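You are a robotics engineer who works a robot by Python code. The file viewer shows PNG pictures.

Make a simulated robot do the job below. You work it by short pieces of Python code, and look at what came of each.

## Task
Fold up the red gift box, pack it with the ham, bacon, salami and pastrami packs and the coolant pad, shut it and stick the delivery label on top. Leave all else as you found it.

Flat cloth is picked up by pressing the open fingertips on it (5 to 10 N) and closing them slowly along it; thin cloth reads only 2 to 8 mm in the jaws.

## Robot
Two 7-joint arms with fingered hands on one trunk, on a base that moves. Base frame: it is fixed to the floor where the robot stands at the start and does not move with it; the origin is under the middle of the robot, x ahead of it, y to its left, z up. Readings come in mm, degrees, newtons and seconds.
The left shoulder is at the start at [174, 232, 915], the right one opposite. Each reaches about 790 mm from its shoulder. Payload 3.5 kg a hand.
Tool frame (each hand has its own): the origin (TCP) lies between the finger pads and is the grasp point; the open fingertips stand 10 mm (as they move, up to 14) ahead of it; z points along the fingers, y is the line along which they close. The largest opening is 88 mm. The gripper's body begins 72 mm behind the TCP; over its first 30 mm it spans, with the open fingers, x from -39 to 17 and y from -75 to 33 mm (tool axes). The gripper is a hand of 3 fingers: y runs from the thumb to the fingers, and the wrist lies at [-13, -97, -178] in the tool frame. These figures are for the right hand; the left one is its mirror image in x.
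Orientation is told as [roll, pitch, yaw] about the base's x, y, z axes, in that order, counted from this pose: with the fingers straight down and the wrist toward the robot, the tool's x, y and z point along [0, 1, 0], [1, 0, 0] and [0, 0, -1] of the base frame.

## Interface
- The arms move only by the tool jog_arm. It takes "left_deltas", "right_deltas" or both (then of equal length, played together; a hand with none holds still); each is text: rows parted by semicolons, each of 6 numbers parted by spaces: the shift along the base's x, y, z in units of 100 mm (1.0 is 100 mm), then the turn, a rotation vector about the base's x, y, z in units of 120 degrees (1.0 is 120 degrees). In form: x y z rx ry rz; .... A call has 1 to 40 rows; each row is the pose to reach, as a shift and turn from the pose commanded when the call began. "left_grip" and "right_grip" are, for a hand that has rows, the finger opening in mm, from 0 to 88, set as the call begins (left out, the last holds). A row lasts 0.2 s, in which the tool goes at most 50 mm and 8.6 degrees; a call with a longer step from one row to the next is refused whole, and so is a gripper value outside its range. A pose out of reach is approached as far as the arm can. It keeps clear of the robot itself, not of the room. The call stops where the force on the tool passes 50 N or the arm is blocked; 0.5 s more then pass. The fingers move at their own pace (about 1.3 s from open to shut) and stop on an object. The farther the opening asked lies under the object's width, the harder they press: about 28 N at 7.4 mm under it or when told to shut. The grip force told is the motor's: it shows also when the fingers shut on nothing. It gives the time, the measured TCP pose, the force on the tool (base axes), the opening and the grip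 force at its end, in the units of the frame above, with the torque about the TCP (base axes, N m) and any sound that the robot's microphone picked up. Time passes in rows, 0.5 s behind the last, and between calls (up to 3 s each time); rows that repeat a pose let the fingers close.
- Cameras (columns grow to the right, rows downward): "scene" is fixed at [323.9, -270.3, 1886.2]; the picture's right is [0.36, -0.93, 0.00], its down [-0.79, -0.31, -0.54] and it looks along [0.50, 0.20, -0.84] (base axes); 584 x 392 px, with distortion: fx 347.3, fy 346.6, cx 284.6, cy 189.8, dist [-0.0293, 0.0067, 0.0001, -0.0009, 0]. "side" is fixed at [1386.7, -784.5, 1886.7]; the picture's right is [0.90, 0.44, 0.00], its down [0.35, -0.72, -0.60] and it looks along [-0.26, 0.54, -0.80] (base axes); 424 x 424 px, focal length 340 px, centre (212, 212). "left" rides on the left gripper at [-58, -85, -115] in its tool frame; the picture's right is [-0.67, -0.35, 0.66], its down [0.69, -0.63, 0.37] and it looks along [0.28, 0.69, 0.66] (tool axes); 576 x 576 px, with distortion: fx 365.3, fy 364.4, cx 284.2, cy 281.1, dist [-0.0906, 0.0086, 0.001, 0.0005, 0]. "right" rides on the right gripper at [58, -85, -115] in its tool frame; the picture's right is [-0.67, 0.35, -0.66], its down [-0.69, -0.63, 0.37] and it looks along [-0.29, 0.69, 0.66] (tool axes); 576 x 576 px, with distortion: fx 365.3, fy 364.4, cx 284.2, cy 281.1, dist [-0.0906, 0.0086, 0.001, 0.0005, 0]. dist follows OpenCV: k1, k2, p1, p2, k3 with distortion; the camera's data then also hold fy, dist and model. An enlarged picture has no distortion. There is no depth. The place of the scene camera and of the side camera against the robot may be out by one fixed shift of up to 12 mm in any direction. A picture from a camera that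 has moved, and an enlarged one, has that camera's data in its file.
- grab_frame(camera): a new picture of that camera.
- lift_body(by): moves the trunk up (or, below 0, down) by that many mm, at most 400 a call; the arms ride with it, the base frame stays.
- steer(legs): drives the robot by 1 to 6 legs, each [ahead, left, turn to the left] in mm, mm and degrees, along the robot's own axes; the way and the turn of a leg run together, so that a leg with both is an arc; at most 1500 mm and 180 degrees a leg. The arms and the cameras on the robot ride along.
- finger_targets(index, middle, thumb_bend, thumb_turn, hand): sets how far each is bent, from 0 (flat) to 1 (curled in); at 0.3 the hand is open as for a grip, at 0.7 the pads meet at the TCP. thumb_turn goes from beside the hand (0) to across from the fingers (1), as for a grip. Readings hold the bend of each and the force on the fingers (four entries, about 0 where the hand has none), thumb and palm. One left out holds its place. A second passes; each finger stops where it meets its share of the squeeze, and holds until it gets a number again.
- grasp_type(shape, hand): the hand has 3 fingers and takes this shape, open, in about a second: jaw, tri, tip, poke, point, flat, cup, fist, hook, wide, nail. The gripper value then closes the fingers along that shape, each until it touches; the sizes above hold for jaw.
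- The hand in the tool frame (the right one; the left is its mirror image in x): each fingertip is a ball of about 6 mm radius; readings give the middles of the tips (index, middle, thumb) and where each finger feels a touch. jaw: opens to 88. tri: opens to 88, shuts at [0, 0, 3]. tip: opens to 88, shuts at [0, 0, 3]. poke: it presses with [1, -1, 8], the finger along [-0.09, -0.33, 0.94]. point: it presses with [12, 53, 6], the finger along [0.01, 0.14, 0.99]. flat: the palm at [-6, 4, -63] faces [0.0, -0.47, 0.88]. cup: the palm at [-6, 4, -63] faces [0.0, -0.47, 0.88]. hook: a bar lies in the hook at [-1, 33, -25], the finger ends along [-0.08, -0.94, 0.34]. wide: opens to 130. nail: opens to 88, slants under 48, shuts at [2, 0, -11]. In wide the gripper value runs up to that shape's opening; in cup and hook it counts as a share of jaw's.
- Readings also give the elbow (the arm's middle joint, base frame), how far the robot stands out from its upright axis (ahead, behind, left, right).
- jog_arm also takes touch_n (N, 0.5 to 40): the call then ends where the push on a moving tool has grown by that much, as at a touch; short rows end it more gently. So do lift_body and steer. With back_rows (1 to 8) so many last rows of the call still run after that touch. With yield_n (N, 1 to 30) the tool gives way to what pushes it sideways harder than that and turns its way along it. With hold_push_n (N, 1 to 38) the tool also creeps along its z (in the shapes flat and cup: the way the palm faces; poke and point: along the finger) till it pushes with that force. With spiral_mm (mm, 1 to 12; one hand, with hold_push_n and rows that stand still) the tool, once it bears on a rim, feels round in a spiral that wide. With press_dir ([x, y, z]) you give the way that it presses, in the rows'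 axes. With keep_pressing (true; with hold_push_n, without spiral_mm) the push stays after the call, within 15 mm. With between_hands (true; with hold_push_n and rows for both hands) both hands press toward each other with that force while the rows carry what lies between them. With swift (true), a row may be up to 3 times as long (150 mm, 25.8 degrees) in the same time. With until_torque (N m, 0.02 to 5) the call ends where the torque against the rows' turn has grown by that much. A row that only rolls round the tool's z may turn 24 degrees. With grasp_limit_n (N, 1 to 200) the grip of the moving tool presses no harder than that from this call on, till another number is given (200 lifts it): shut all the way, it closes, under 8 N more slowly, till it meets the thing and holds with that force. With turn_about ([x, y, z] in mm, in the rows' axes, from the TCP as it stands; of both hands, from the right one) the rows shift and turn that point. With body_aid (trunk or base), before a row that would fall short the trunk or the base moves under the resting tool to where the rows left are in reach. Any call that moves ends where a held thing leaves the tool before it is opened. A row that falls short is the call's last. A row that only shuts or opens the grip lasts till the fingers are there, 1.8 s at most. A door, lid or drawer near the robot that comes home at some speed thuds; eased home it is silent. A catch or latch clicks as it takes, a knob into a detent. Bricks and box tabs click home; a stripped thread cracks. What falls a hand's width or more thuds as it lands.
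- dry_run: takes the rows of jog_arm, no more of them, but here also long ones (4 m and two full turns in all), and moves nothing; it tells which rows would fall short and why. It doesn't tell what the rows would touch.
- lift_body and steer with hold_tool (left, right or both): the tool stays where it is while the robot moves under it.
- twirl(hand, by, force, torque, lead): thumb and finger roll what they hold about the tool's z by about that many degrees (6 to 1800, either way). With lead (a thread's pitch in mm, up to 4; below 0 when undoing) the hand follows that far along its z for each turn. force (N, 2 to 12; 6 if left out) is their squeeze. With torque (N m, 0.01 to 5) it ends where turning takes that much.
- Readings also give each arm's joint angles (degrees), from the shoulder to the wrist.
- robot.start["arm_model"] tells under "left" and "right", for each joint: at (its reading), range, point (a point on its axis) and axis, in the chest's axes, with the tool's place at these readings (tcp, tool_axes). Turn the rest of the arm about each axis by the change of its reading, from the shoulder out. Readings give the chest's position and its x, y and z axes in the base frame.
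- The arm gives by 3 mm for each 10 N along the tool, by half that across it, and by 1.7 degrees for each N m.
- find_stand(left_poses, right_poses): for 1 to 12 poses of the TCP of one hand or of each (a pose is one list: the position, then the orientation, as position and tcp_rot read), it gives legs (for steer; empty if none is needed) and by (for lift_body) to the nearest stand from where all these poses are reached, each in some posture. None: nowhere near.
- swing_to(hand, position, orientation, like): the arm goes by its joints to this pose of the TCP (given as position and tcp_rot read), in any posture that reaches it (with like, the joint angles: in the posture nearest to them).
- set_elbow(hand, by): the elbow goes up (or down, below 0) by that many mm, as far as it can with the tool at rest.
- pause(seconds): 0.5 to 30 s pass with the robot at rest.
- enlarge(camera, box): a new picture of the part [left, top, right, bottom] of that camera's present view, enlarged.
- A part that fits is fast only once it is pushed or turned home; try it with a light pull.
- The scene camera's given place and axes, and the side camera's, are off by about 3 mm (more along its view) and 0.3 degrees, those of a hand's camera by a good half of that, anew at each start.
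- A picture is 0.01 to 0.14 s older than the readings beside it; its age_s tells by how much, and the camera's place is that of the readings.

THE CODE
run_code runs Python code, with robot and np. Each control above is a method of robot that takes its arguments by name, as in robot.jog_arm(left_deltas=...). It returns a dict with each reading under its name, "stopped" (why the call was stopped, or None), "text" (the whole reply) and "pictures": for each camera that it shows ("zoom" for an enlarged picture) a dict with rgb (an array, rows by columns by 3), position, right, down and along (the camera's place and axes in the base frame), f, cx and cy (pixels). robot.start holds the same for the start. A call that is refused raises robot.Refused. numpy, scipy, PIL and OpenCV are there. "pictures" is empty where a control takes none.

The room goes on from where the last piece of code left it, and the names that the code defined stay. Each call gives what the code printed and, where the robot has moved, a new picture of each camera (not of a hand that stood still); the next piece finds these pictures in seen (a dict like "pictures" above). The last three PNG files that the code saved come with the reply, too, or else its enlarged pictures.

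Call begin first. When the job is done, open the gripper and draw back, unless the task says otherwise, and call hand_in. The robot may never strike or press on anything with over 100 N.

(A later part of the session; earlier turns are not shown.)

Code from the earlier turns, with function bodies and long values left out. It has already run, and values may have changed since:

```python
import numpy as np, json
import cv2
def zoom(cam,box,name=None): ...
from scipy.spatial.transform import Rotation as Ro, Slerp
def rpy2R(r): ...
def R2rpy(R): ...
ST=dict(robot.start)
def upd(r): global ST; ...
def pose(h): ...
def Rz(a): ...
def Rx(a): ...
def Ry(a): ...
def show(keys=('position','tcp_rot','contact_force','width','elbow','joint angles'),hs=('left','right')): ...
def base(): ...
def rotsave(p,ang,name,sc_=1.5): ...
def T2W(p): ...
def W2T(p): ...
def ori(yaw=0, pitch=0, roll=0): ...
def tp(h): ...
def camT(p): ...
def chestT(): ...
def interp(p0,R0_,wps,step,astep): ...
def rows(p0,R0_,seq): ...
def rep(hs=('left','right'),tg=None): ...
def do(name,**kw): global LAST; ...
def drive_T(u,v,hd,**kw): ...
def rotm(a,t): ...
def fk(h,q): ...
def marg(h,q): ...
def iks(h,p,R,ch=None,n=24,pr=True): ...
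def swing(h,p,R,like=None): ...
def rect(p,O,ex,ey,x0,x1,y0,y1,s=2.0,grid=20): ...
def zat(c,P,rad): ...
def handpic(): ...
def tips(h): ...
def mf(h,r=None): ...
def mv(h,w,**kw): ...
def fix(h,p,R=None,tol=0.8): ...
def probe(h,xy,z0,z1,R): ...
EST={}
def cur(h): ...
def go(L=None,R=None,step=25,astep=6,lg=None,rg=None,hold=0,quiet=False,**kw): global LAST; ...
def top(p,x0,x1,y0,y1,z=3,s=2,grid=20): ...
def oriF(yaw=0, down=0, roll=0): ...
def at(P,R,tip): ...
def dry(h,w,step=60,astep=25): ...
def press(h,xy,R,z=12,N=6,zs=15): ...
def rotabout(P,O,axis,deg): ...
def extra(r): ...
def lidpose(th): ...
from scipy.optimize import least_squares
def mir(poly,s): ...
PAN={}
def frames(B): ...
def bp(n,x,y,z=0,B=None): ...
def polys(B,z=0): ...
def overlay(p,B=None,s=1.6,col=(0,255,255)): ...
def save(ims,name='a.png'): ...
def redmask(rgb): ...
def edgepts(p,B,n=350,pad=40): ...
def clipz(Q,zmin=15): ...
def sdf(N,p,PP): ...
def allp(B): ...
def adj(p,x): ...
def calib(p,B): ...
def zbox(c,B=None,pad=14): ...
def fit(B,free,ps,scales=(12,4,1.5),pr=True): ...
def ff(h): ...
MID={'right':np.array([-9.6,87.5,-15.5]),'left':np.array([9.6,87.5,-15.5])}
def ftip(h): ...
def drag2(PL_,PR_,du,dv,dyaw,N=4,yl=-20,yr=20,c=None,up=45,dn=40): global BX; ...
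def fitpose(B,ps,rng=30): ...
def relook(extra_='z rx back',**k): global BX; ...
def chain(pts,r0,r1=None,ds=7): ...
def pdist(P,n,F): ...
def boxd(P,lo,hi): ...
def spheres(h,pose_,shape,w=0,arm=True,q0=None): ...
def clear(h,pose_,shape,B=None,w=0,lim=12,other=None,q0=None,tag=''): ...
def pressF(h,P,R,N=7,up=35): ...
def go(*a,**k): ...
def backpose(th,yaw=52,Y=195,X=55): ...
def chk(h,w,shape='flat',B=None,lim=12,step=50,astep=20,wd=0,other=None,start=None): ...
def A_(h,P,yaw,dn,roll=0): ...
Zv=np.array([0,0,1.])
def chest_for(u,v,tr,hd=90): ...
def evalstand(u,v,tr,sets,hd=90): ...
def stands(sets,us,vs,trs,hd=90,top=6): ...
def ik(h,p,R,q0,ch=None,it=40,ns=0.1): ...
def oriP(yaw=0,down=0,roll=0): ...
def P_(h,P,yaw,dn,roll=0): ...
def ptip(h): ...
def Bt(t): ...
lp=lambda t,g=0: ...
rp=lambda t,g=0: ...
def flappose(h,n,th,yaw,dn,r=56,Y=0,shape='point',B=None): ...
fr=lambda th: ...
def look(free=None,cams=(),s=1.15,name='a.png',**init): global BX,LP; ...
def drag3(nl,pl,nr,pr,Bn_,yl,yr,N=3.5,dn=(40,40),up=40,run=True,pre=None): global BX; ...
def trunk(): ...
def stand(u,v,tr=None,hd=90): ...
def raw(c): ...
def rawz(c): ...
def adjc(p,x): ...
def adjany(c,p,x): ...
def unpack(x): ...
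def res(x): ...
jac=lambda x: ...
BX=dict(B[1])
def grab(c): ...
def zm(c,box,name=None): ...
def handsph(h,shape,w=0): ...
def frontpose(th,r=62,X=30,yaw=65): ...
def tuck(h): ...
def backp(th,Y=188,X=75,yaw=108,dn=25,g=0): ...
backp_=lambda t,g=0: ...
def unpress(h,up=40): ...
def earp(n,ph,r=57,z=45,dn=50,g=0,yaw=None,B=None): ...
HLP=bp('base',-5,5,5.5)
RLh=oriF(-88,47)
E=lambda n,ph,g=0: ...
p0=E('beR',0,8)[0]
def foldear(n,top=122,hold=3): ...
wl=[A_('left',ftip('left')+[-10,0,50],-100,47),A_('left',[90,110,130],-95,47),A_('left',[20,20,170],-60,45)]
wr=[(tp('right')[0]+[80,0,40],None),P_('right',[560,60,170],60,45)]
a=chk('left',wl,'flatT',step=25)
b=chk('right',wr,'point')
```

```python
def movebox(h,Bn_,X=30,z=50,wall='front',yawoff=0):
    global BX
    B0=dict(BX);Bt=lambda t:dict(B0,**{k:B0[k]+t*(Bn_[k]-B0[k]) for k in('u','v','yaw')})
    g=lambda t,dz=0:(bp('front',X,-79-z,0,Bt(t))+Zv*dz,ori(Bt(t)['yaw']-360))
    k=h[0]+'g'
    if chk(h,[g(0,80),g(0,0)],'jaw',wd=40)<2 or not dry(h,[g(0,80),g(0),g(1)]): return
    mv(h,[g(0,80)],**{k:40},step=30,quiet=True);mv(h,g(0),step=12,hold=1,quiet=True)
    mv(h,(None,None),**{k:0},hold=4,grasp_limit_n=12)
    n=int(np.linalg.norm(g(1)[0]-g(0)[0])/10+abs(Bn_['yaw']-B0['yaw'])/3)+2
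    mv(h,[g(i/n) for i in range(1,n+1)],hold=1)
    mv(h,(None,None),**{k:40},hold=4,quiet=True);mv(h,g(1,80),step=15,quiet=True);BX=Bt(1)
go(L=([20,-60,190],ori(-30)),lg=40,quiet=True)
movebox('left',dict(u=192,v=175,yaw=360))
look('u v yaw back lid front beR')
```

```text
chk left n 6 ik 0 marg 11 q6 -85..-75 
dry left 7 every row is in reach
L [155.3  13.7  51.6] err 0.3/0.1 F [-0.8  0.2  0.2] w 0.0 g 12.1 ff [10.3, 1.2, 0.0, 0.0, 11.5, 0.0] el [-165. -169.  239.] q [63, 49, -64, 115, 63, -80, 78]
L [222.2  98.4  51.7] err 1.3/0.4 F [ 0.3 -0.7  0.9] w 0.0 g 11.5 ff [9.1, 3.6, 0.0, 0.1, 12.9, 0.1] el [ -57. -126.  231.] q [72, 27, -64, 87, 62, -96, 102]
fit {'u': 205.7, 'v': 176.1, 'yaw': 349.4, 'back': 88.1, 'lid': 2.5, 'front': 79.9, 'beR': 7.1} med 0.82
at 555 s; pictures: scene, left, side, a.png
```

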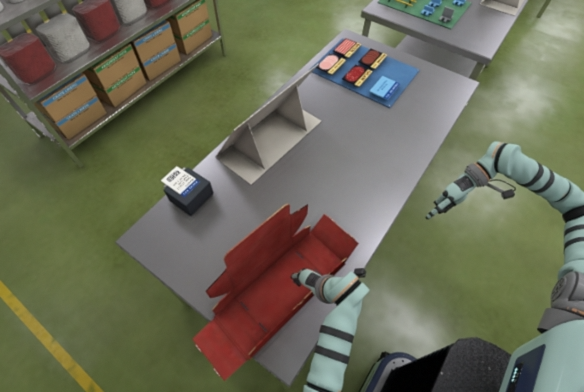

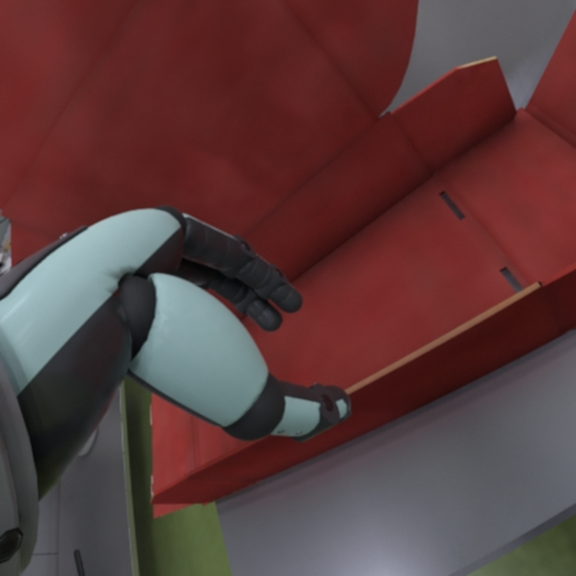

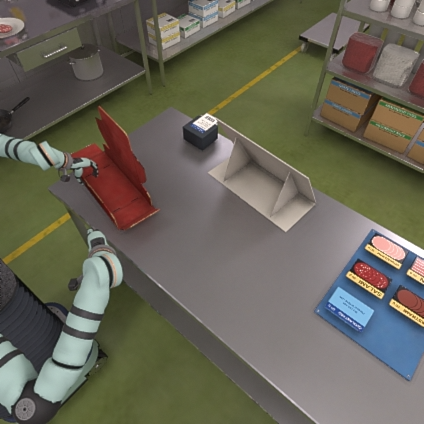

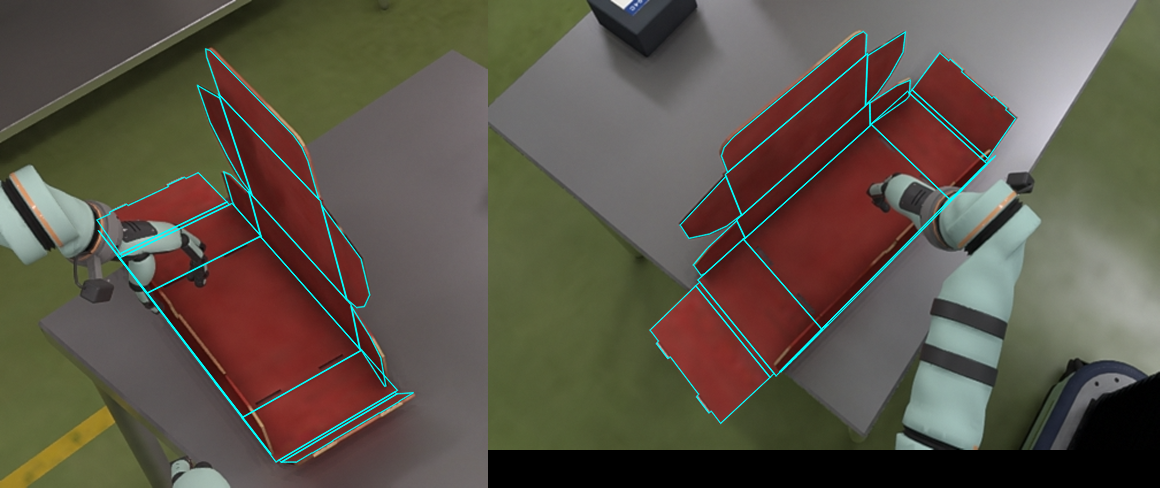

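```python
def onh(p,hp,ha): return abs((p[0]-hp[0])*ha[1]-(p[1]-hp[1])*ha[0])<0.3
FREE={}
for n,(par,hp,ha,pl) in PAN.items():
    hs=([(hp,ha)] if par else [])+[(c[1],c[2]) for c in PAN.values() if c[0]==n]
    FREE[n]=[i for i in range(len(pl)) if not any(onh(pl[i],*h_) and onh(pl[(i+1)%len(pl)],*h_) for h_ in hs)]
def norm_(p,P):
    f=p['f']
    if len(P)==0:return np.zeros((0,2))
    if 'dist' in p and p['dist'] is not None:
        K=np.array([[f,0,p['cx']],[0,p.get('fy',f),p['cy']],[0,0,1.]]);return cv2.undistortPoints(P[:,None].astype(float),K,np.array(p['dist'],float))[:,0]
    return (P-[p['cx'],p['cy']])/f
def tanmask(p):
    a=cv2.GaussianBlur(np.ascontiguousarray(p['rgb']),(0,0),0.7).astype(np.float32);r,g,b=a[...,0],a[...,1],a[...,2]
    y=(g-b)/(r+g+b+20);k=cv2.getStructuringElement(cv2.MORPH_ELLIPSE,(13,13));th=cv2.morphologyEx(y,cv2.MORPH_TOPHAT,k)
    near=cv2.dilate(redmask(p['rgb']).astype(np.uint8),np.ones((7,7),np.uint8))>0
    return (th>0.028)&(y>0.03)&(r>g*1.12)&near
def tanpts(p,n=250):
    P=np.argwhere(tanmask(p))[:,::-1];return norm_(p,P[::max(1,len(P)//n)])
def edist(N,p,PL):
    C=np.array([p['right'],p['down'],p['along']]);A=[];Bq=[]
    for n,P in PL.items():
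        Q=(P-p['position'])@C.T;i=np.array(FREE[n],int)
        if len(i): A.append(Q[i]);Bq.append(Q[(i+1)%len(Q)])
    A=np.vstack(A);Bq=np.vstack(Bq);ok=(A[:,2]>10)&(Bq[:,2]>10);A=A[ok,:2]/A[ok,2:];Bq=Bq[ok,:2]/Bq[ok,2:]
    E=Bq-A;dx=N[:,0:1]-A[:,0];dy=N[:,1:2]-A[:,1];t=np.clip((dx*E[:,0]+dy*E[:,1])/((E**2).sum(1)+1e-15),0,1);d=np.hypot(dx-t*E[:,0],dy-t*E[:,1])
    j=d.argmin(1);k=np.arange(len(N));return d[k,j]*np.sign(dx[k,j]*E[j,1]-dy[k,j]*E[j,0])
def fit(B,free,ps,scales=(8,3,1.5),pr=True):
    B=dict(B);Ns=[edgepts(p,B) for p in ps];Ts=[tanpts(p) for p in ps];c=np.array([B['u'],B['v'],30])
    Ds=[np.linalg.norm(p['position']-c) for p in ps];x0=np.array([B.get(k,0) for k in free],float)
    def f(x):
        Bq=dict(B);Bq.update(zip(free,x));PP=allp(Bq);PL=polys(Bq)
        return np.concatenate([sdf(N,p,PP)*D+0.5*D/p['f'] for N,p,D in zip(Ns,ps,Ds) if len(N)]+[edist(N,p,PL)*D for N,p,D in zip(Ts,ps,Ds) if len(N)]+[np.tile((x-x0)*0.05,8)])
    def jac(x):
        f0=f(x);J=np.stack([(f(x+0.1*e)-f0)/0.1 for e in np.eye(len(x))],1);J[np.abs(J).max(1)>15]=0;return J
    x=x0.copy()
    for fs in scales: x=least_squares(f,x,jac,loss='cauchy',f_scale=fs,max_nfev=12).x
    B.update({k:round(float(v),1) for k,v in zip(free,x)})
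    if pr: print('fit',{k:B[k] for k in free},'med %.2f'%np.median(np.abs(f(x))))
    return B
look('u v yaw back lid front beR',cams=['left'],front=88)
save([np.where(tanmask(p)[...,None],np.array([0,255,0],np.uint8),p['rgb']) for p in LP[:2]],'c.png')
```

```text
fit {'u': 205.9, 'v': 176.2, 'yaw': 349.4, 'back': 88.4, 'lid': 1.9, 'front': 89.6, 'beR': 6.0} med 1.18
at 555 s; pictures: a.png, b.png, c.png
```

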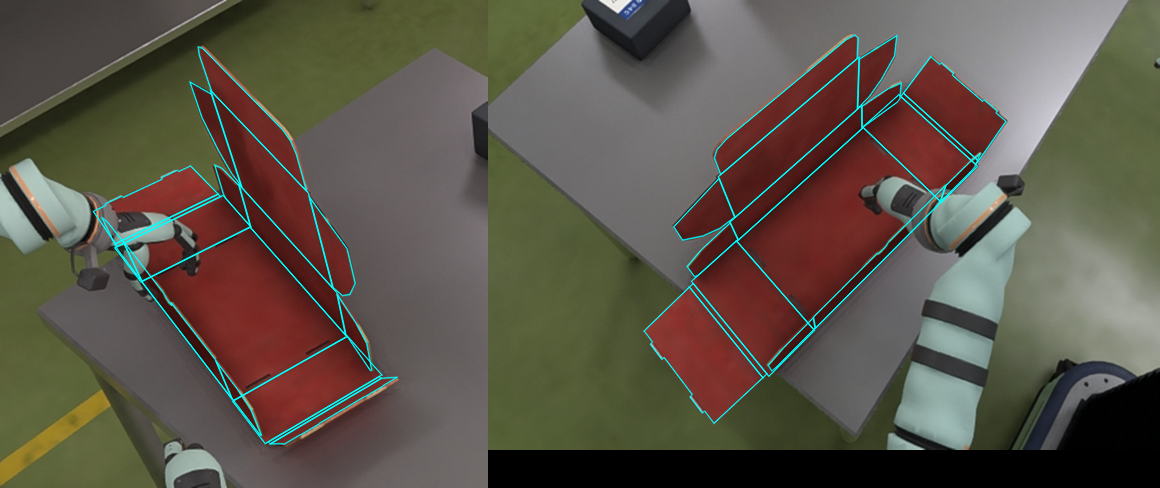

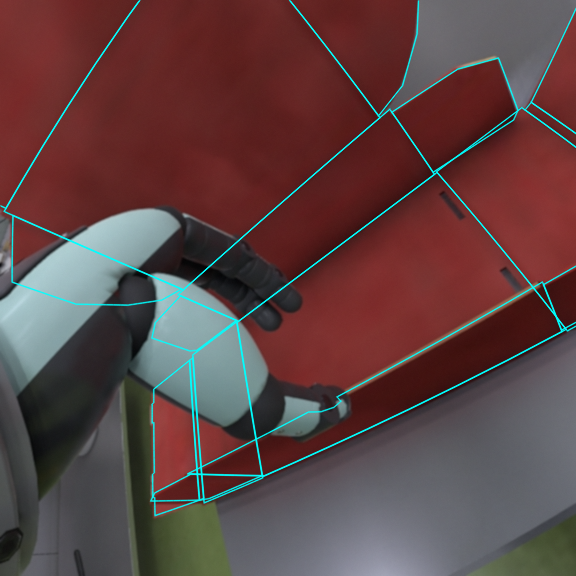

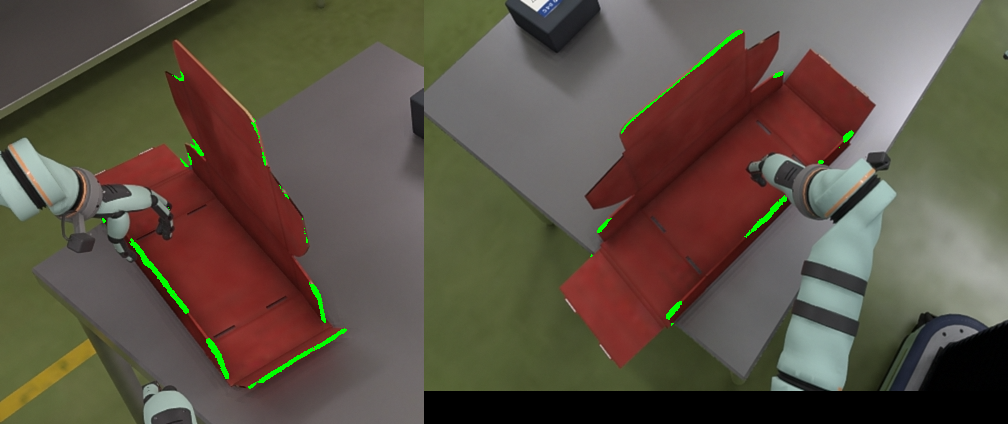

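```python
def E(n,ph,g=0,B=None):
    dn=np.interp(ph,[0,50,100],[75,72,60]) if n[2]=='R' else 60
    return earp(n,ph,r=60,z=26,dn=dn,g=g,B=B)
def holdpose(h,X=0,Y=5,dn=50):
    s=-1 if h=='left' else 1;return bp('base',s*X,Y,5.5),oriF(s*86+BX['yaw']-360,dn)
HLP,RLh=holdpose('left',5);HL=at(HLP,RLh,MID['left']);oth=spheres('left',HL,'flatT',arm=False)[0]
for n in('feR','beR'):
    for ph in(0,20,40,60,90,125):
        x,Bq=E(n,ph,B=dict(BX,feR=90) if n=='beR' else BX);clear('right',x,'point',Bq,other=oth,tag=(n,ph),lim=9)
stands([('left',[HL]),('right',[E('beR',t)[0] for t in(-10,60,125)]),('right',[E('feR',t)[0] for t in(-15,60,125)])],[150,230,310],[-300,-350,-410],[140,220,300])
```

```text
('feR', 0) r ik 0 m40 index-feR -1
('feR', 20) r ik 0 m48 index-feR -2; middle-inR 6
('feR', 40) r ik 0 m56 index-feR -2
('feR', 60) r ik 0 m64 index-feR -2
('feR', 90) r ik 0 m58 index-feR -2
('feR', 125) r ik 0 m52 index-feR -2
('beR', 0) r ik 60 m16 index-beR -2; thumb-beR 2
('beR', 20) r ik 36 m16 index-beR -2; thumb-beR 7
('beR', 40) r ik 12 m11 index-beR -2
('beR', 60) r ik 0 m26 index-beR -2
('beR', 90) r ik 0 m44 index-beR -2
('beR', 125) r ik 0 m46 index-beR -2; thumb-feR 6
((310, -350, 300), [(40, 89), (22, 60), (23, 54)])
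((230, -350, 300), [(39, 85), (20, 65), (20, 57)])
((150, -300, 300), [(46, 79), (41, 65), (14, 50)])
((310, -300, 300), [(54, 85), (49, 58), (14, 48)])
((150, -410, 140), [(46, 99), (32, 83), (11, 71)])
((230, -300, 300), [(56, 82), (47, 60), (11, 52)])
at 555 s; pictures: none, as the robot has not moved
```

```python
go(L=([20,-20,200],ori(-45)),quiet=True)
stand(240,-365,285);tuck('left');do('pause',seconds=1.5)
def sethold(h,X=5,Y=5,N=13,dn=50):
    P,R=holdpose(h,X,Y,dn);s=-1 if h=='left' else 1
    w=[at(P+[s*50,-10,150],R,MID[h]),at(P+[s*20,0,90],R,MID[h]),at(P+Zv*35,R,MID[h])]
    if chk(h,w,'flatT')<3 or not dry(h,w): raise Exception('hold path')
    mv(h,w,quiet=True);pressF(h,P,R,N=N)
def earapproach(n,pre=None):
    h='right' if n[2]=='R' else 'left';s=1 if h=='right' else -1;p0=E(n,BX.get(n,0),9)[0];Rb=Rz(BX['yaw'])
    w=(pre or [])+[(p0[0]+Rb@[s*45,(30 if n[0]=='b' else -30),90],p0[1]),(p0[0]+Rb@[s*10,(10 if n[0]=='b' else -10),25],p0[1]),p0]
    if chk(h,w,'point',step=25)<2 or not dry(h,w): raise Exception('ear path')
    mv(h,w,step=20)
def foldear(n,top=122,hold=3,lim=3.0,start=None):
    h='right' if n[2]=='R' else 'left';a=BX.get(n,0) if start is None else start
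    for b in [x for x in(15,25,35,50,70,95) if a<x<top]+[top]:
        mv(h,[E(n,t)[0] for t in np.linspace(a,b,int((b-a)/5)+2)[1:]],step=14,astep=6,hold=1,quiet=True);print(b,ff(h),W2T(ST[h+'_elbow']).round());a=b
        if max(ff(h))>lim: print('too hard');return False
    do('pause',seconds=hold);return True
earapproach('feR');sethold('left');look('u v yaw back lid')
ok=foldear('feR');look('u v yaw feR front',feR=115 if ok else 25,cams=['right'])
```

```text
base T [ 241. -367.] 89.8
[[-9.0, 70.4, -9.3], [8.0, 7.0, -18.8], [-15.3, 25.9, -22.8]] [0.11, 0.77, 0.99, 0.87]
chk right n 15 ik 0 marg 8 q6 -82..-67 index-feR 8@14
dry right 7 every row is in reach
R [410.1  19.5  34.1] err 1.0/0.2 F [-0.4 -0.3  0.4] w 80.6 g 0.1 ff [0.0, 0.1, 0.0, 0.0, 0.0, 0.1] el [ 698. -198.  218.] q [28, 53, -42, 120, 70, -79, 36]
chk left n 7 ik 0 marg 36 q6 -99..-77 
dry left 6 every row is in reach
L [113.2 183.9  -4.2] err 12.2/2.2 F [-4.9  0.8 10.7] w 40.2 g 5.7 ff [4.0, 7.6, 0.0, 0.1, 0.1, 0.0] el [-64. -59. 252.] q [59, 26, -50, 48, 113, -84, -54]
fit {'u': 206.6, 'v': 176.4, 'yaw': 349.4, 'back': 88.8, 'lid': 1.5} med 1.30
15 [0.8, 0.1, 0.0, 0.0, 0.0, 0.1] [ 693. -186.  224.]
25 [1.2, 0.0, 0.0, 0.0, 0.1, 0.0] [ 690. -180.  227.]
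35 [1.0, 0.0, 0.0, 0.0, 0.0, 0.1] [ 685. -171.  228.]
50 [0.7, 0.0, 0.0, 0.1, 0.0, 0.1] [ 679. -160.  226.]
70 [0.7, 0.1, 0.0, 0.0, 0.0, 0.0] [ 664. -150.  220.]
95 [0.8, 0.1, 0.1, 0.0, 0.0, 0.1] [ 640. -143.  209.]
122 [0.8, 0.0, 0.0, 0.1, 0.1, 0.0] [ 617. -125.  207.]
fit {'u': 208.6, 'v': 176.8, 'yaw': 349.7, 'feR': 121.8, 'front': 87.8} med 1.97
at 594 s; pictures: scene, right, left, side, a.png, b.png
```

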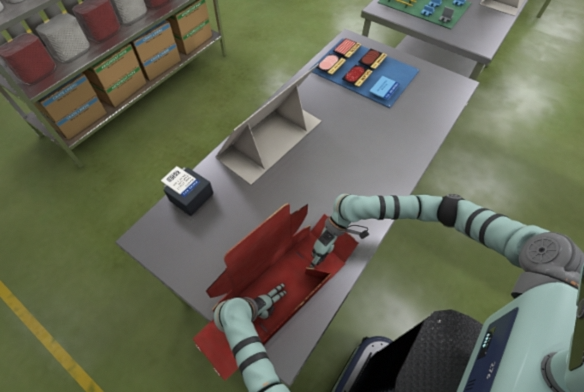

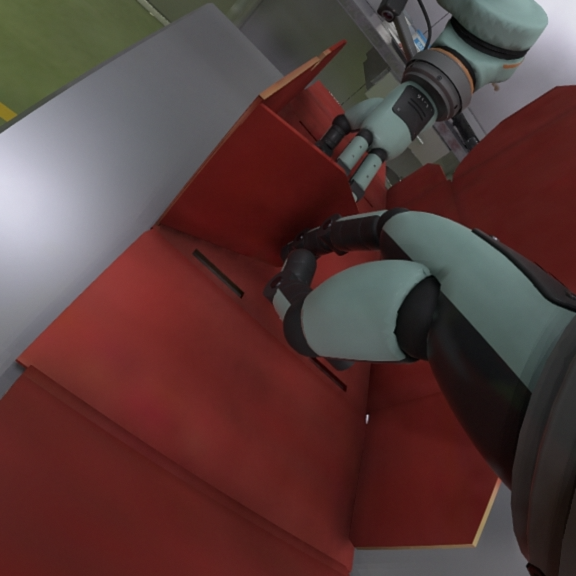

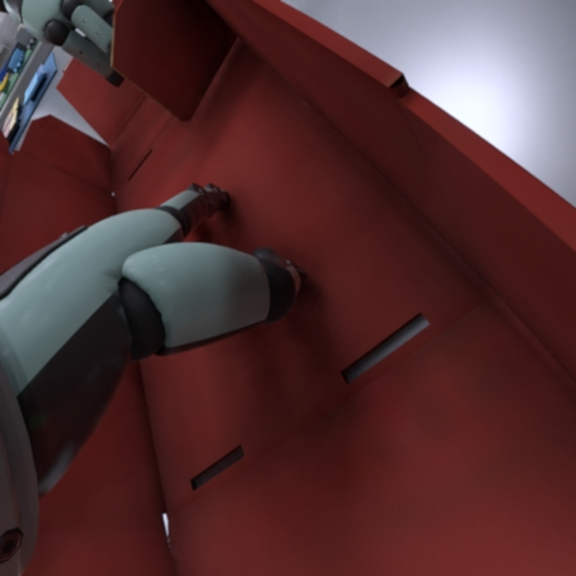

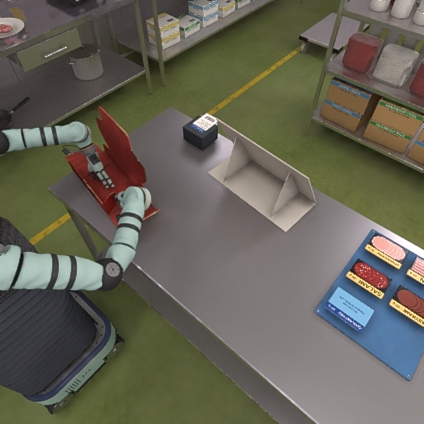

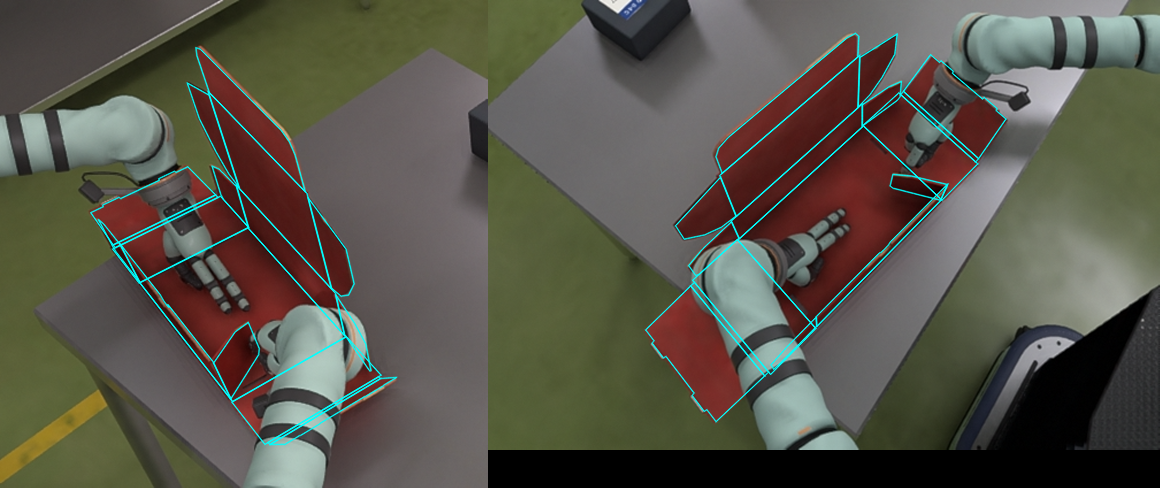

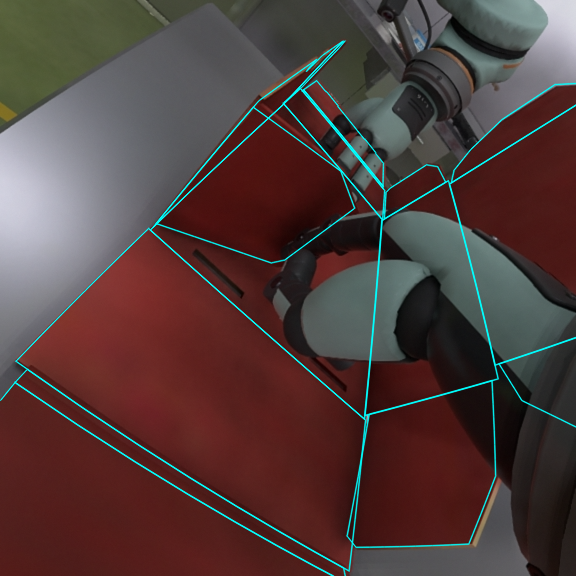

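```python
def earrelease(n,top=122):
    h='right' if n[2]=='R' else 'left';s=1 if h=='right' else -1
    mv(h,[E(n,t)[0] for t in np.arange(top-6,70,-8)],step=14,astep=6,quiet=True)
    mv(h,(tp(h)[0]+Rz(BX['yaw'])@[s*35,(-20 if n[0]=='b' else 0),85],None),quiet=True)
earrelease('feR');look('u v yaw feR',feR=95)
pre=[(tp('right')[0]+[70,20,20],None)]
earapproach('beR',pre=pre);look('u v yaw feR beR back lid')
ok=foldear('beR',top=120);look('u v yaw beR back lid',beR=115 if ok else 25)
```

```text
fit {'u': 206.8, 'v': 176.4, 'yaw': 349.4, 'feR': 87.8} med 1.39
chk right n 16 ik 0 marg 14 q6 -101..-74 index-beR 8@15; thumb-beR 10@15
dry right 8 every row is in reach
R [456.9 233.9  34.3] err 1.4/0.1 F [0.2 0.  0.2] w 80.7 g 0.0 ff [0.0, 0.0, 0.1, 0.0, 0.0, 0.0] el [559. -49. 277.] q [63, 30, -40, 36, 111, -88, -50]
fit {'u': 206.7, 'v': 176.0, 'yaw': 349.4, 'feR': 88.8, 'beR': 3.9, 'back': 88.6, 'lid': 1.5} med 1.22
15 [0.5, 0.0, 0.0, 0.0, 0.1, 0.0] [586. -64. 266.]
R [449.5 212.9  34.7] err 8.7/1.1 F [0.1 0.1 1.1] w 80.7 g 0.1 ff [0.5, 0.0, 0.0, 0.0, 0.1, 0.1] el [586. -66. 264.] q [58, 34, -41, 51, 110, -86, -41]
   ! stopped in row 2 (left hand): the held thing left the tool; the commanded pose is now the measured one []
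25 [0.5, 0.0, 0.0, 0.0, 0.1, 0.1] [586. -66. 264.]
R [445.3 195.8  33.2] err 4.3/0.6 F [ 0.2 -0.   0.7] w 0.1 g 0.0 ff [1.1, 0.0, 0.0, 0.0, 0.1, 0.1] el [607. -82. 252.] q [54, 38, -41, 60, 108, -84, -36]
   ! stopped in row 4 (left hand): the held thing left the tool; the commanded pose is now the measured one []
35 [1.1, 0.0, 0.0, 0.0, 0.1, 0.1] [607. -82. 252.]
50 [0.9, 0.1, 0.0, 0.0, 0.0, 0.0] [617. -94. 245.]
70 [1.0, 0.0, 0.0, 0.1, 0.1, 0.1] [ 626. -109.  232.]
95 [0.8, 0.0, 0.0, 0.0, 0.0, 0.0] [ 624. -123.  211.]
120 [0.9, 0.0, 0.0, 0.1, 0.0, 0.1] [ 610. -118.  208.]
fit {'u': 206.8, 'v': 175.9, 'yaw': 349.4, 'beR': 118.4, 'back': 89.0, 'lid': 1.8} med 1.37
at 617 s; pictures: scene, right, side, a.png
```

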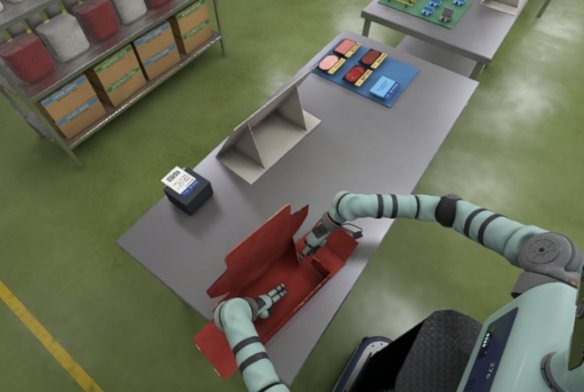

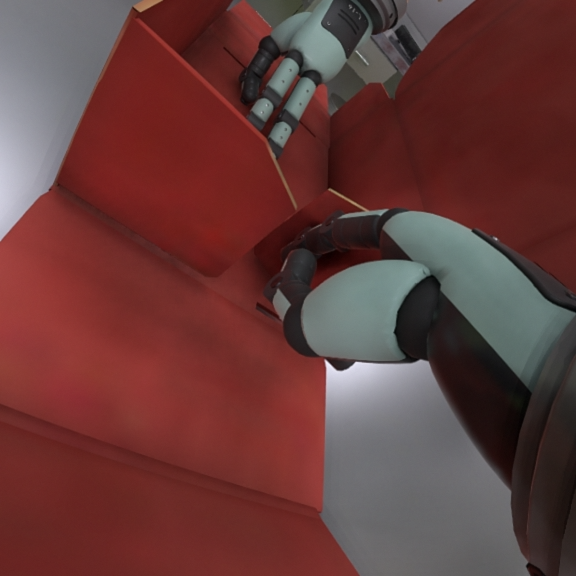

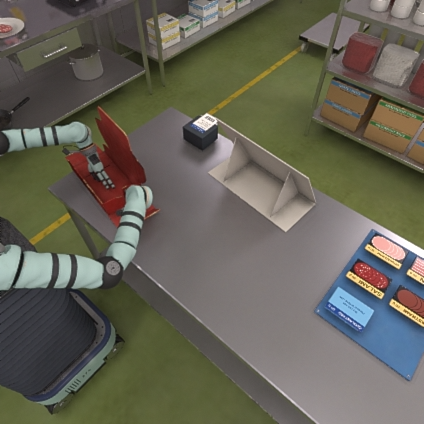

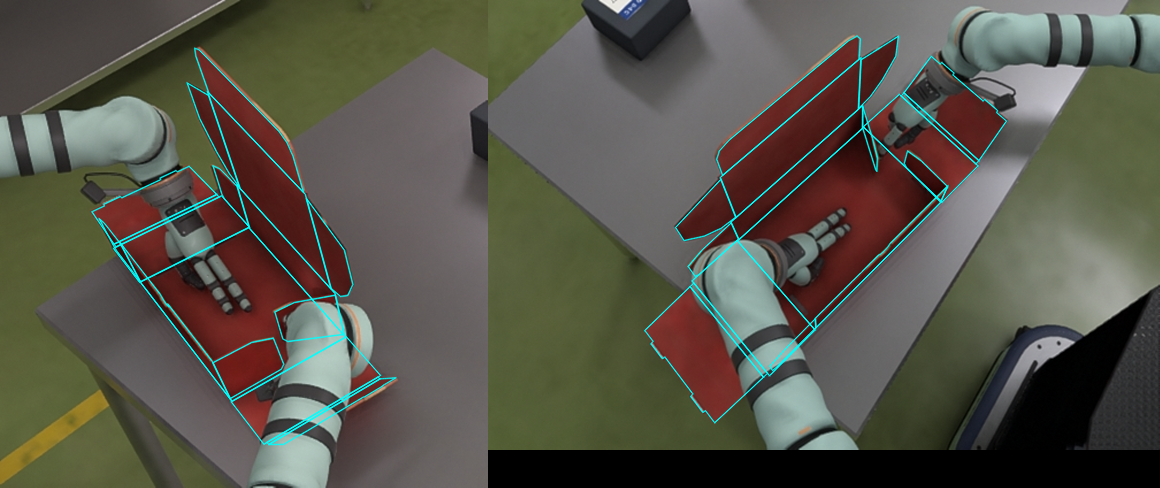

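```python
mv('right',[E('beR',t)[0] for t in(123,127)],step=14,hold=1,quiet=True);do('pause',seconds=3)
earrelease('beR',127);look('u v yaw feR beR back lid',beR=92,cams=['right']);rep()
```

```text
R [354.1 172.2  23.8] err 2.2/0.2 F [ 1.  -0.4 -0.9] w 0.0 g 0.0 ff [0.8, 0.0, 0.0, 0.1, 0.0, 0.1] el [ 608. -115.  208.] q [44, 35, -39, 77, 93, -63, -21]
   ! stopped in row 3 (left hand): the held thing left the tool; the commanded pose is now the measured one []
R [411.7 163.1  39.1] err 82.0/0.1 F [ 0.5 -0.5 -0.2] w 0.0 g 0.1 ff [0.0, 0.0, 0.0, 0.0, 0.0, 0.1] el [ 634. -115.  232.] q [46, 42, -39, 78, 104, -75, -26]
   ! stopped in row 2 (left hand): the held thing left the tool; the commanded pose is now the measured one []
fit {'u': 208.0, 'v': 176.1, 'yaw': 349.5, 'feR': 91.6, 'beR': 99.5, 'back': 88.6, 'lid': 1.4} med 1.63
L [116.6 184.  -11.1]  F [-1.5 -0.2 13. ] w 44.8 g 6.9 ff [2.5, 8.8, 0.0, 0.1, 1.9, 0.0] el [-57. -56. 247.] q [59, 26, -49, 47, 113, -84, -55]
R [411.7 163.1  39.1]  F [ 0.5 -0.5 -0.2] w 0.0 g 0.1 ff [0.0, 0.0, 0.0, 0.0, 0.0, 0.1] el [ 634. -115.  232.] q [46, 42, -39, 78, 104, -75, -26]
   ! stopped in row 2 (left hand): the held thing left the tool; the commanded pose is now the measured one []
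at 624 s; pictures: scene, right, side, a.png, b.png
```

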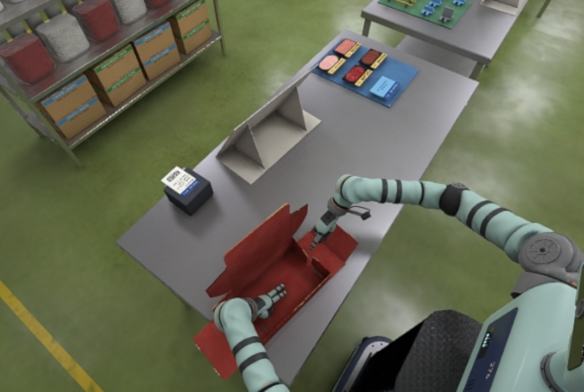

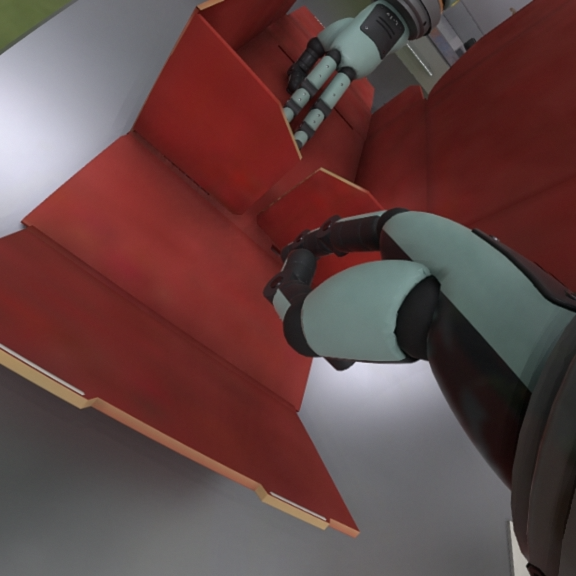

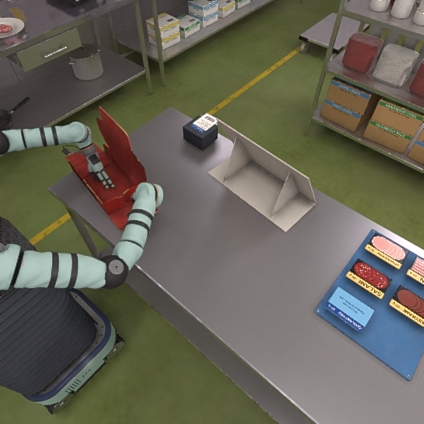

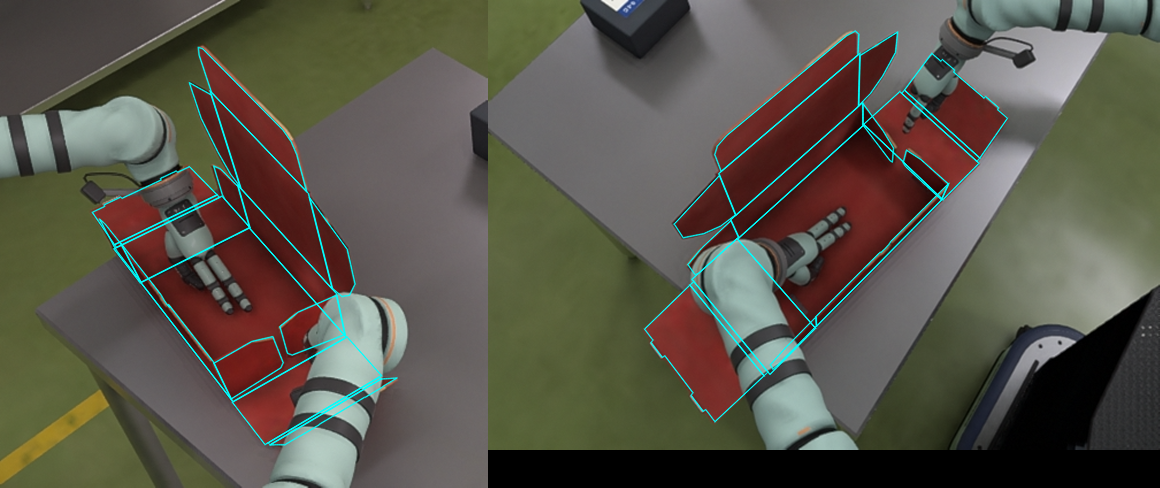

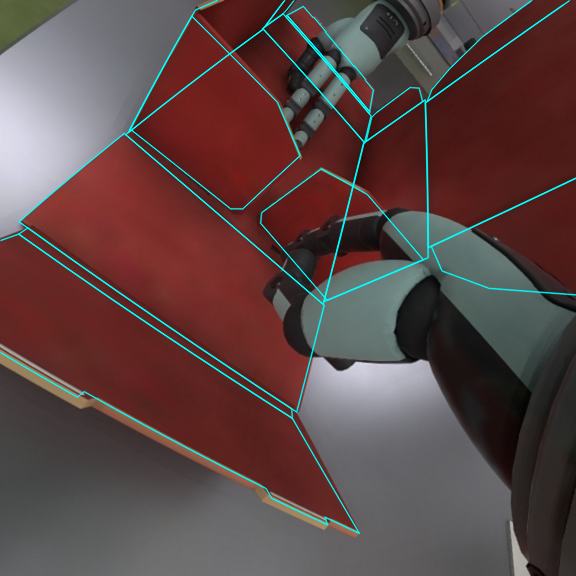

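```python
import re
HOLDING=False
def go(L=None,R=None,step=25,astep=6,lg=None,rg=None,hold=0,quiet=False,**kw):
    global LAST
    seqs={}
    for h,w in(('left',L),('right',R)):
        if w is not None:
            if isinstance(w,tuple): w=[w]
            seqs[h]=interp(*cur(h),w,step,astep)
    n=max(len(s) for s in seqs.values())+hold
    for h in seqs: seqs[h]+= [seqs[h][-1]]*(n-len(seqs[h]))
    r=None;i=0;first=True
    while i<n:
        a=dict(kw)
        for h in seqs: a[h+'_deltas']=rows(*cur(h),seqs[h][i:i+40])
        if first:
            if lg is not None:a['left_grip']=lg
            if rg is not None:a['right_grip']=rg
        first=False;r=upd(robot.jog_arm(**a));LAST=r;short=any('out of reach' in l for l in extra(r))
        for h in seqs:
            if r['stopped'] or short or 'hold_push_n' in kw or 'yield_n' in kw: EST.pop(h,None)
            else:
                cp,cR=seqs[h][i:i+40][-1];p,Rm=tp(h)
                if np.linalg.norm(ST[h+'_contact_force'])<2.5:
                    k=0.35 if np.linalg.norm(p-cp)<2.5 else 0.75
                    cp=cp+k*(p-cp);cR=Ro.from_rotvec(0.35*Ro.from_matrix(Rm@cR.T).as_rotvec()).as_matrix()@cR
                EST[h]=(cp,cR)
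        if r['stopped'] or short: break
        i+=40
    if not quiet or r['stopped'] or extra(r): rep(list(seqs),{h:seqs[h][-1] for h in seqs})
    return r
unpress('left',30)
go(R=[(tp('right')[0]+[10,-15,90],None),P_('right',[440,60,180],65,55)],L=[A_('left',ftip('left')+[-15,-5,90],-96,50),A_('left',[40,130,170],-75,55)],step=20,quiet=True)
do('grasp_type',shape='point',hand='left');tuck('right');do('pause',seconds=1.5)
look('u v yaw feR beR back lid front')
HLP,RLh=holdpose('right',5,5,57);HL=at(HLP,RLh,MID['right']);oth=spheres('right',HL,'flatT',arm=False)[0];clear('right',HL,'flatT')
for n in('feL','beL'):
    for ph in(0,30,60,125):
        x,Bq=E(n,ph,B=dict(BX,feL=90) if n=='beL' else BX);clear('left',x,'point',Bq,other=oth,tag=(n,ph),lim=9)
stands([('right',[HL]),('left',[E('beL',t)[0] for t in(-10,60,125)]),('left',[E('feL',t)[0] for t in(-15,60,125)])],[0,80,160],[-300,-350],[140,220,300],top=4)
```

```text
L [116.2 182.5  -6.4] err 25.3/0.4 F [ 0.5 -2.3  5.7] w 41.5 g 3.0 ff [1.2, 4.5, 0.0, 0.1, 0.0, 0.0] el [-64. -56. 245.] q [59, 26, -49, 48, 113, -84, -54]
   ! stopped in row 3 (left hand): the held thing left the tool; the commanded pose is now the measured one []
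[[9.3, 81.0, -19.8], [-8.6, 55.0, -5.3], [13.5, 25.6, -22.4]] [0.0, 0.27, 1.0, 0.64]
fit {'u': 204.2, 'v': 177.1, 'yaw': 349.4, 'feR': 88.0, 'beR': 96.6, 'back': 88.3, 'lid': 1.4, 'front': 87.3} med 0.91
 r ik 0 m47 index-base 2; index-table 5; middle-base -2; middle-table 1
('feL', 0) l ik 0 m48 index-feL -1
('feL', 30) l ik 0 m42 index-feL -2
('feL', 60) l ik 0 m39 index-feL -2
('feL', 125) l ik 0 m33 index-feL -2
('beL', 0) l ik 122 m2 index-beL -1; thumb-beL 8
('beL', 30) l ik 86 m1 index-beL -1
('beL', 60) l ik 50 m1 index-beL -2
('beL', 125) l ik 0 m14 index-beL -2; thumb-feL 7
((160, -300, 140), [(24, 92), (28, 90), (8, 57)])
((0, -300, 140), [(28, 87), (26, 84), (7, 74)])
((80, -300, 140), [(23, 89), (33, 87), (4, 69)])
((80, -300, 220), [(36, 84), (-16, 86), (18, 61)])
at 635 s; pictures: scene, right, left, side, a.png
```

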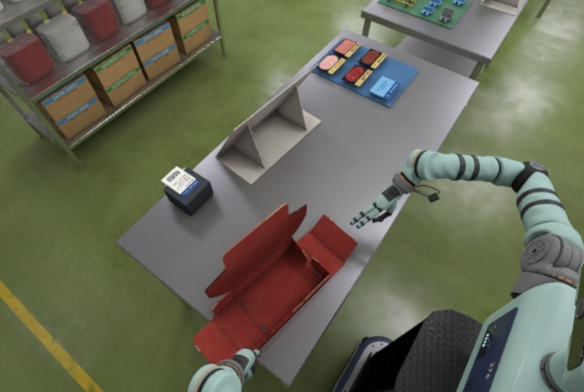

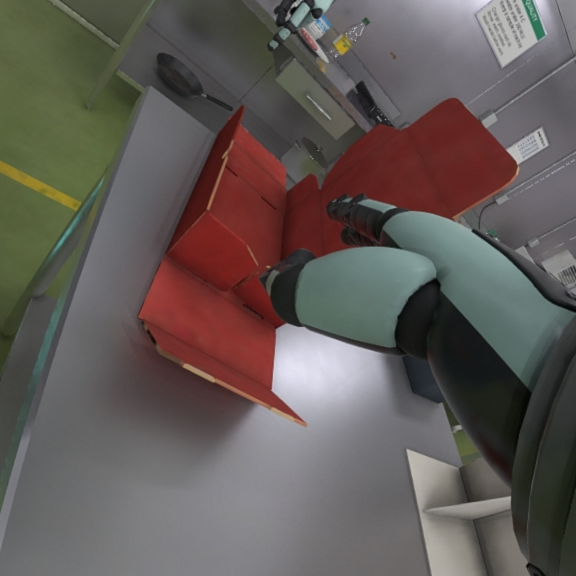

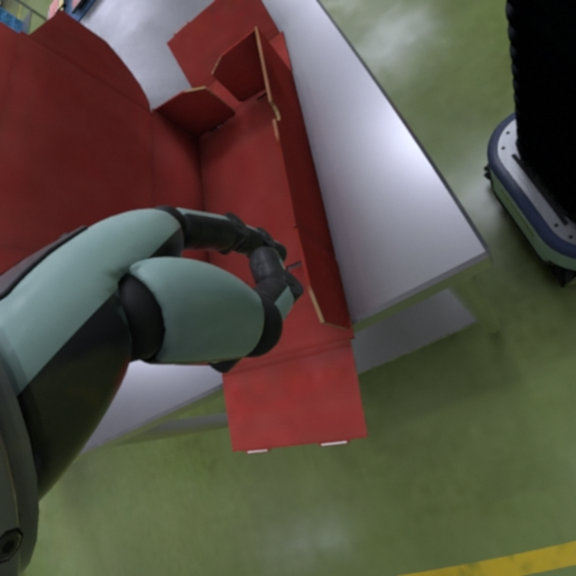

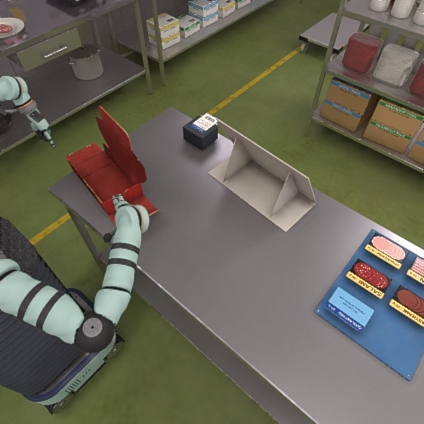

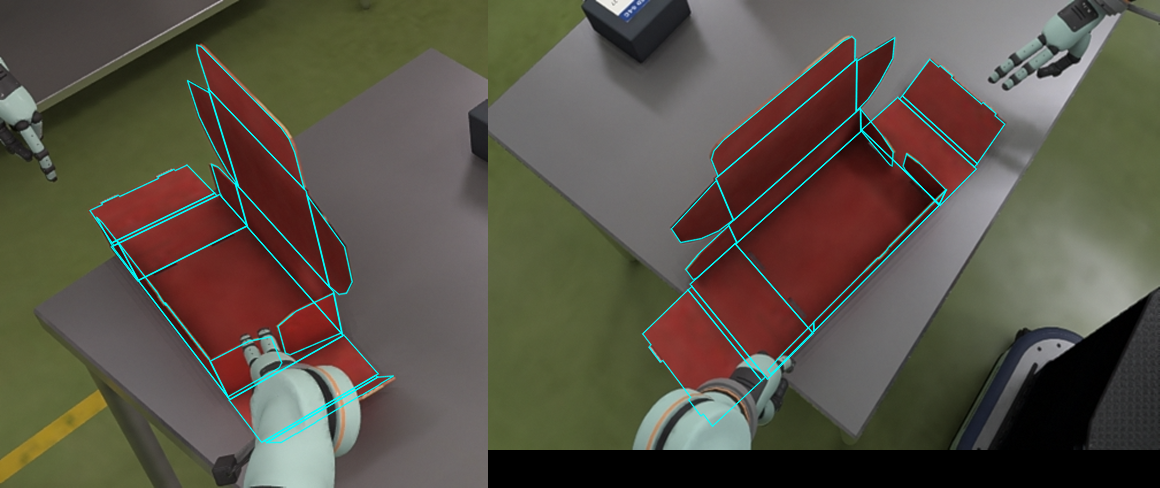

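```python
sets=[('right',[HL]),('left',[E('beL',t)[0] for t in(-10,60,125)]),('left',[E('feL',t)[0] for t in(-15,60,125)])]
for hd in(75,60):
    print(hd);stands(sets,[-120,-40,40],[-260,-320],[160,220,280],hd=hd,top=3)
```

```text
75
((-40, -260, 280), [(57, 86), (25, 66), (16, 47)])
((-120, -260, 220), [(45, 94), (35, 68), (12, 60)])
((-120, -320, 160), [(38, 99), (24, 77), (12, 68)])
60
((-120, -260, 280), [(31, 96), (43, 60), (13, 42)])
((-120, -320, 220), [(20, 99), (38, 68), (9, 52)])
((40, -320, 280), [(22, 87), (31, 68), (14, 24)])
at 635 s; pictures: none, as the robot has not moved
```

```python
stand(-60,-295,250,hd=72);rep()
def sethold(h,X=5,Y=5,N=12,dn=57,pre=[]):
    P,R=holdpose(h,X,Y,dn);s=-1 if h=='left' else 1
    w=pre+[at(P+[s*50,-25,150],R,MID[h]),at(P+[s*20,-5,90],R,MID[h]),at(P+Zv*35,R,MID[h])]
    if chk(h,w,'flatT')<3 or not dry(h,w): raise Exception('hold path')
    mv(h,w,quiet=True);pressF(h,P,R,N=N)
earapproach('feL',pre=[P_('left',[-80,100,160],-70,58)]);sethold('right');look('u v yaw back lid')
ok=foldear('feL',top=123)
if ok: earrelease('feL',123)
look('u v yaw feL front',feL=90 if ok else 25)
```

```text
base T [ -56. -296.] 72.3
L [-186.4  234.4  139.6]  F [ 0.   0.2 -0.9] w 0.0 g 0.1 ff [0.0, 0.0, 0.0, 0.1, 0.0, 0.1] el [-458.   65.  328.] q [56, 74, -46, 102, 124, -88, -12]
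R [309.7  24.2 136.8]  F [-0.6 -0.6  0.3] w 40.4 g 0.2 ff [0.1, 0.1, 0.1, 0.0, 0.1, 0.0] el [ 485. -331.  288.] q [21, 77, -18, 118, 120, -59, -21]
chk left n 16 ik 0 marg 0 q6 -81..-44 index-feL 8@15
dry left 7 every row is in reach
L [-43.  102.6  19.5] err 1.3/0.1 F [-0.2  0.3 -0.6] w 0.0 g 0.0 ff [0.1, 0.0, 0.0, 0.0, 0.1, 0.0] el [-418.  -33.  128.] q [19, 42, -33, 128, 59, -75, 29]
chk right n 7 ik 0 marg 31 q6 -107..-77 
dry right 5 every row is in reach
R [294.6 148.6   8. ] err 11.3/1.0 F [ 1.6 -1.   5.6] w 41.3 g 2.2 ff [1.9, 3.3, 0.0, 0.0, 0.0, 0.0] el [ 402. -133.  224.] q [56, 43, -48, 74, 110, -92, -34]
fit {'u': 202.8, 'v': 177.6, 'yaw': 349.5, 'back': 88.5, 'lid': 1.0} med 1.14
15 [1.0, 0.0, 0.0, 0.0, 0.0, 0.0] [-409.   -8.  137.]
25 [1.0, 0.0, 0.0, 0.0, 0.0, 0.0] [-405.   -1.  145.]
35 [1.2, 0.0, 0.0, 0.1, 0.1, 0.0] [-401.    9.  145.]
50 [1.0, 0.1, 0.0, 0.0, 0.0, 0.1] [-386.   23.  152.]
70 [0.8, 0.0, 0.0, 0.1, 0.0, 0.0] [-366.   40.  160.]
95 [0.6, 0.0, 0.0, 0.1, 0.1, 0.1] [-335.   58.  162.]
123 [0.8, 0.0, 0.1, 0.1, 0.1, 0.0] [-306.   68.  171.]
fit {'u': 203.3, 'v': 177.4, 'yaw': 349.4, 'feL': 92.3, 'front': 87.7} med 1.11
at 668 s; pictures: scene, right, left, side, a.png
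```

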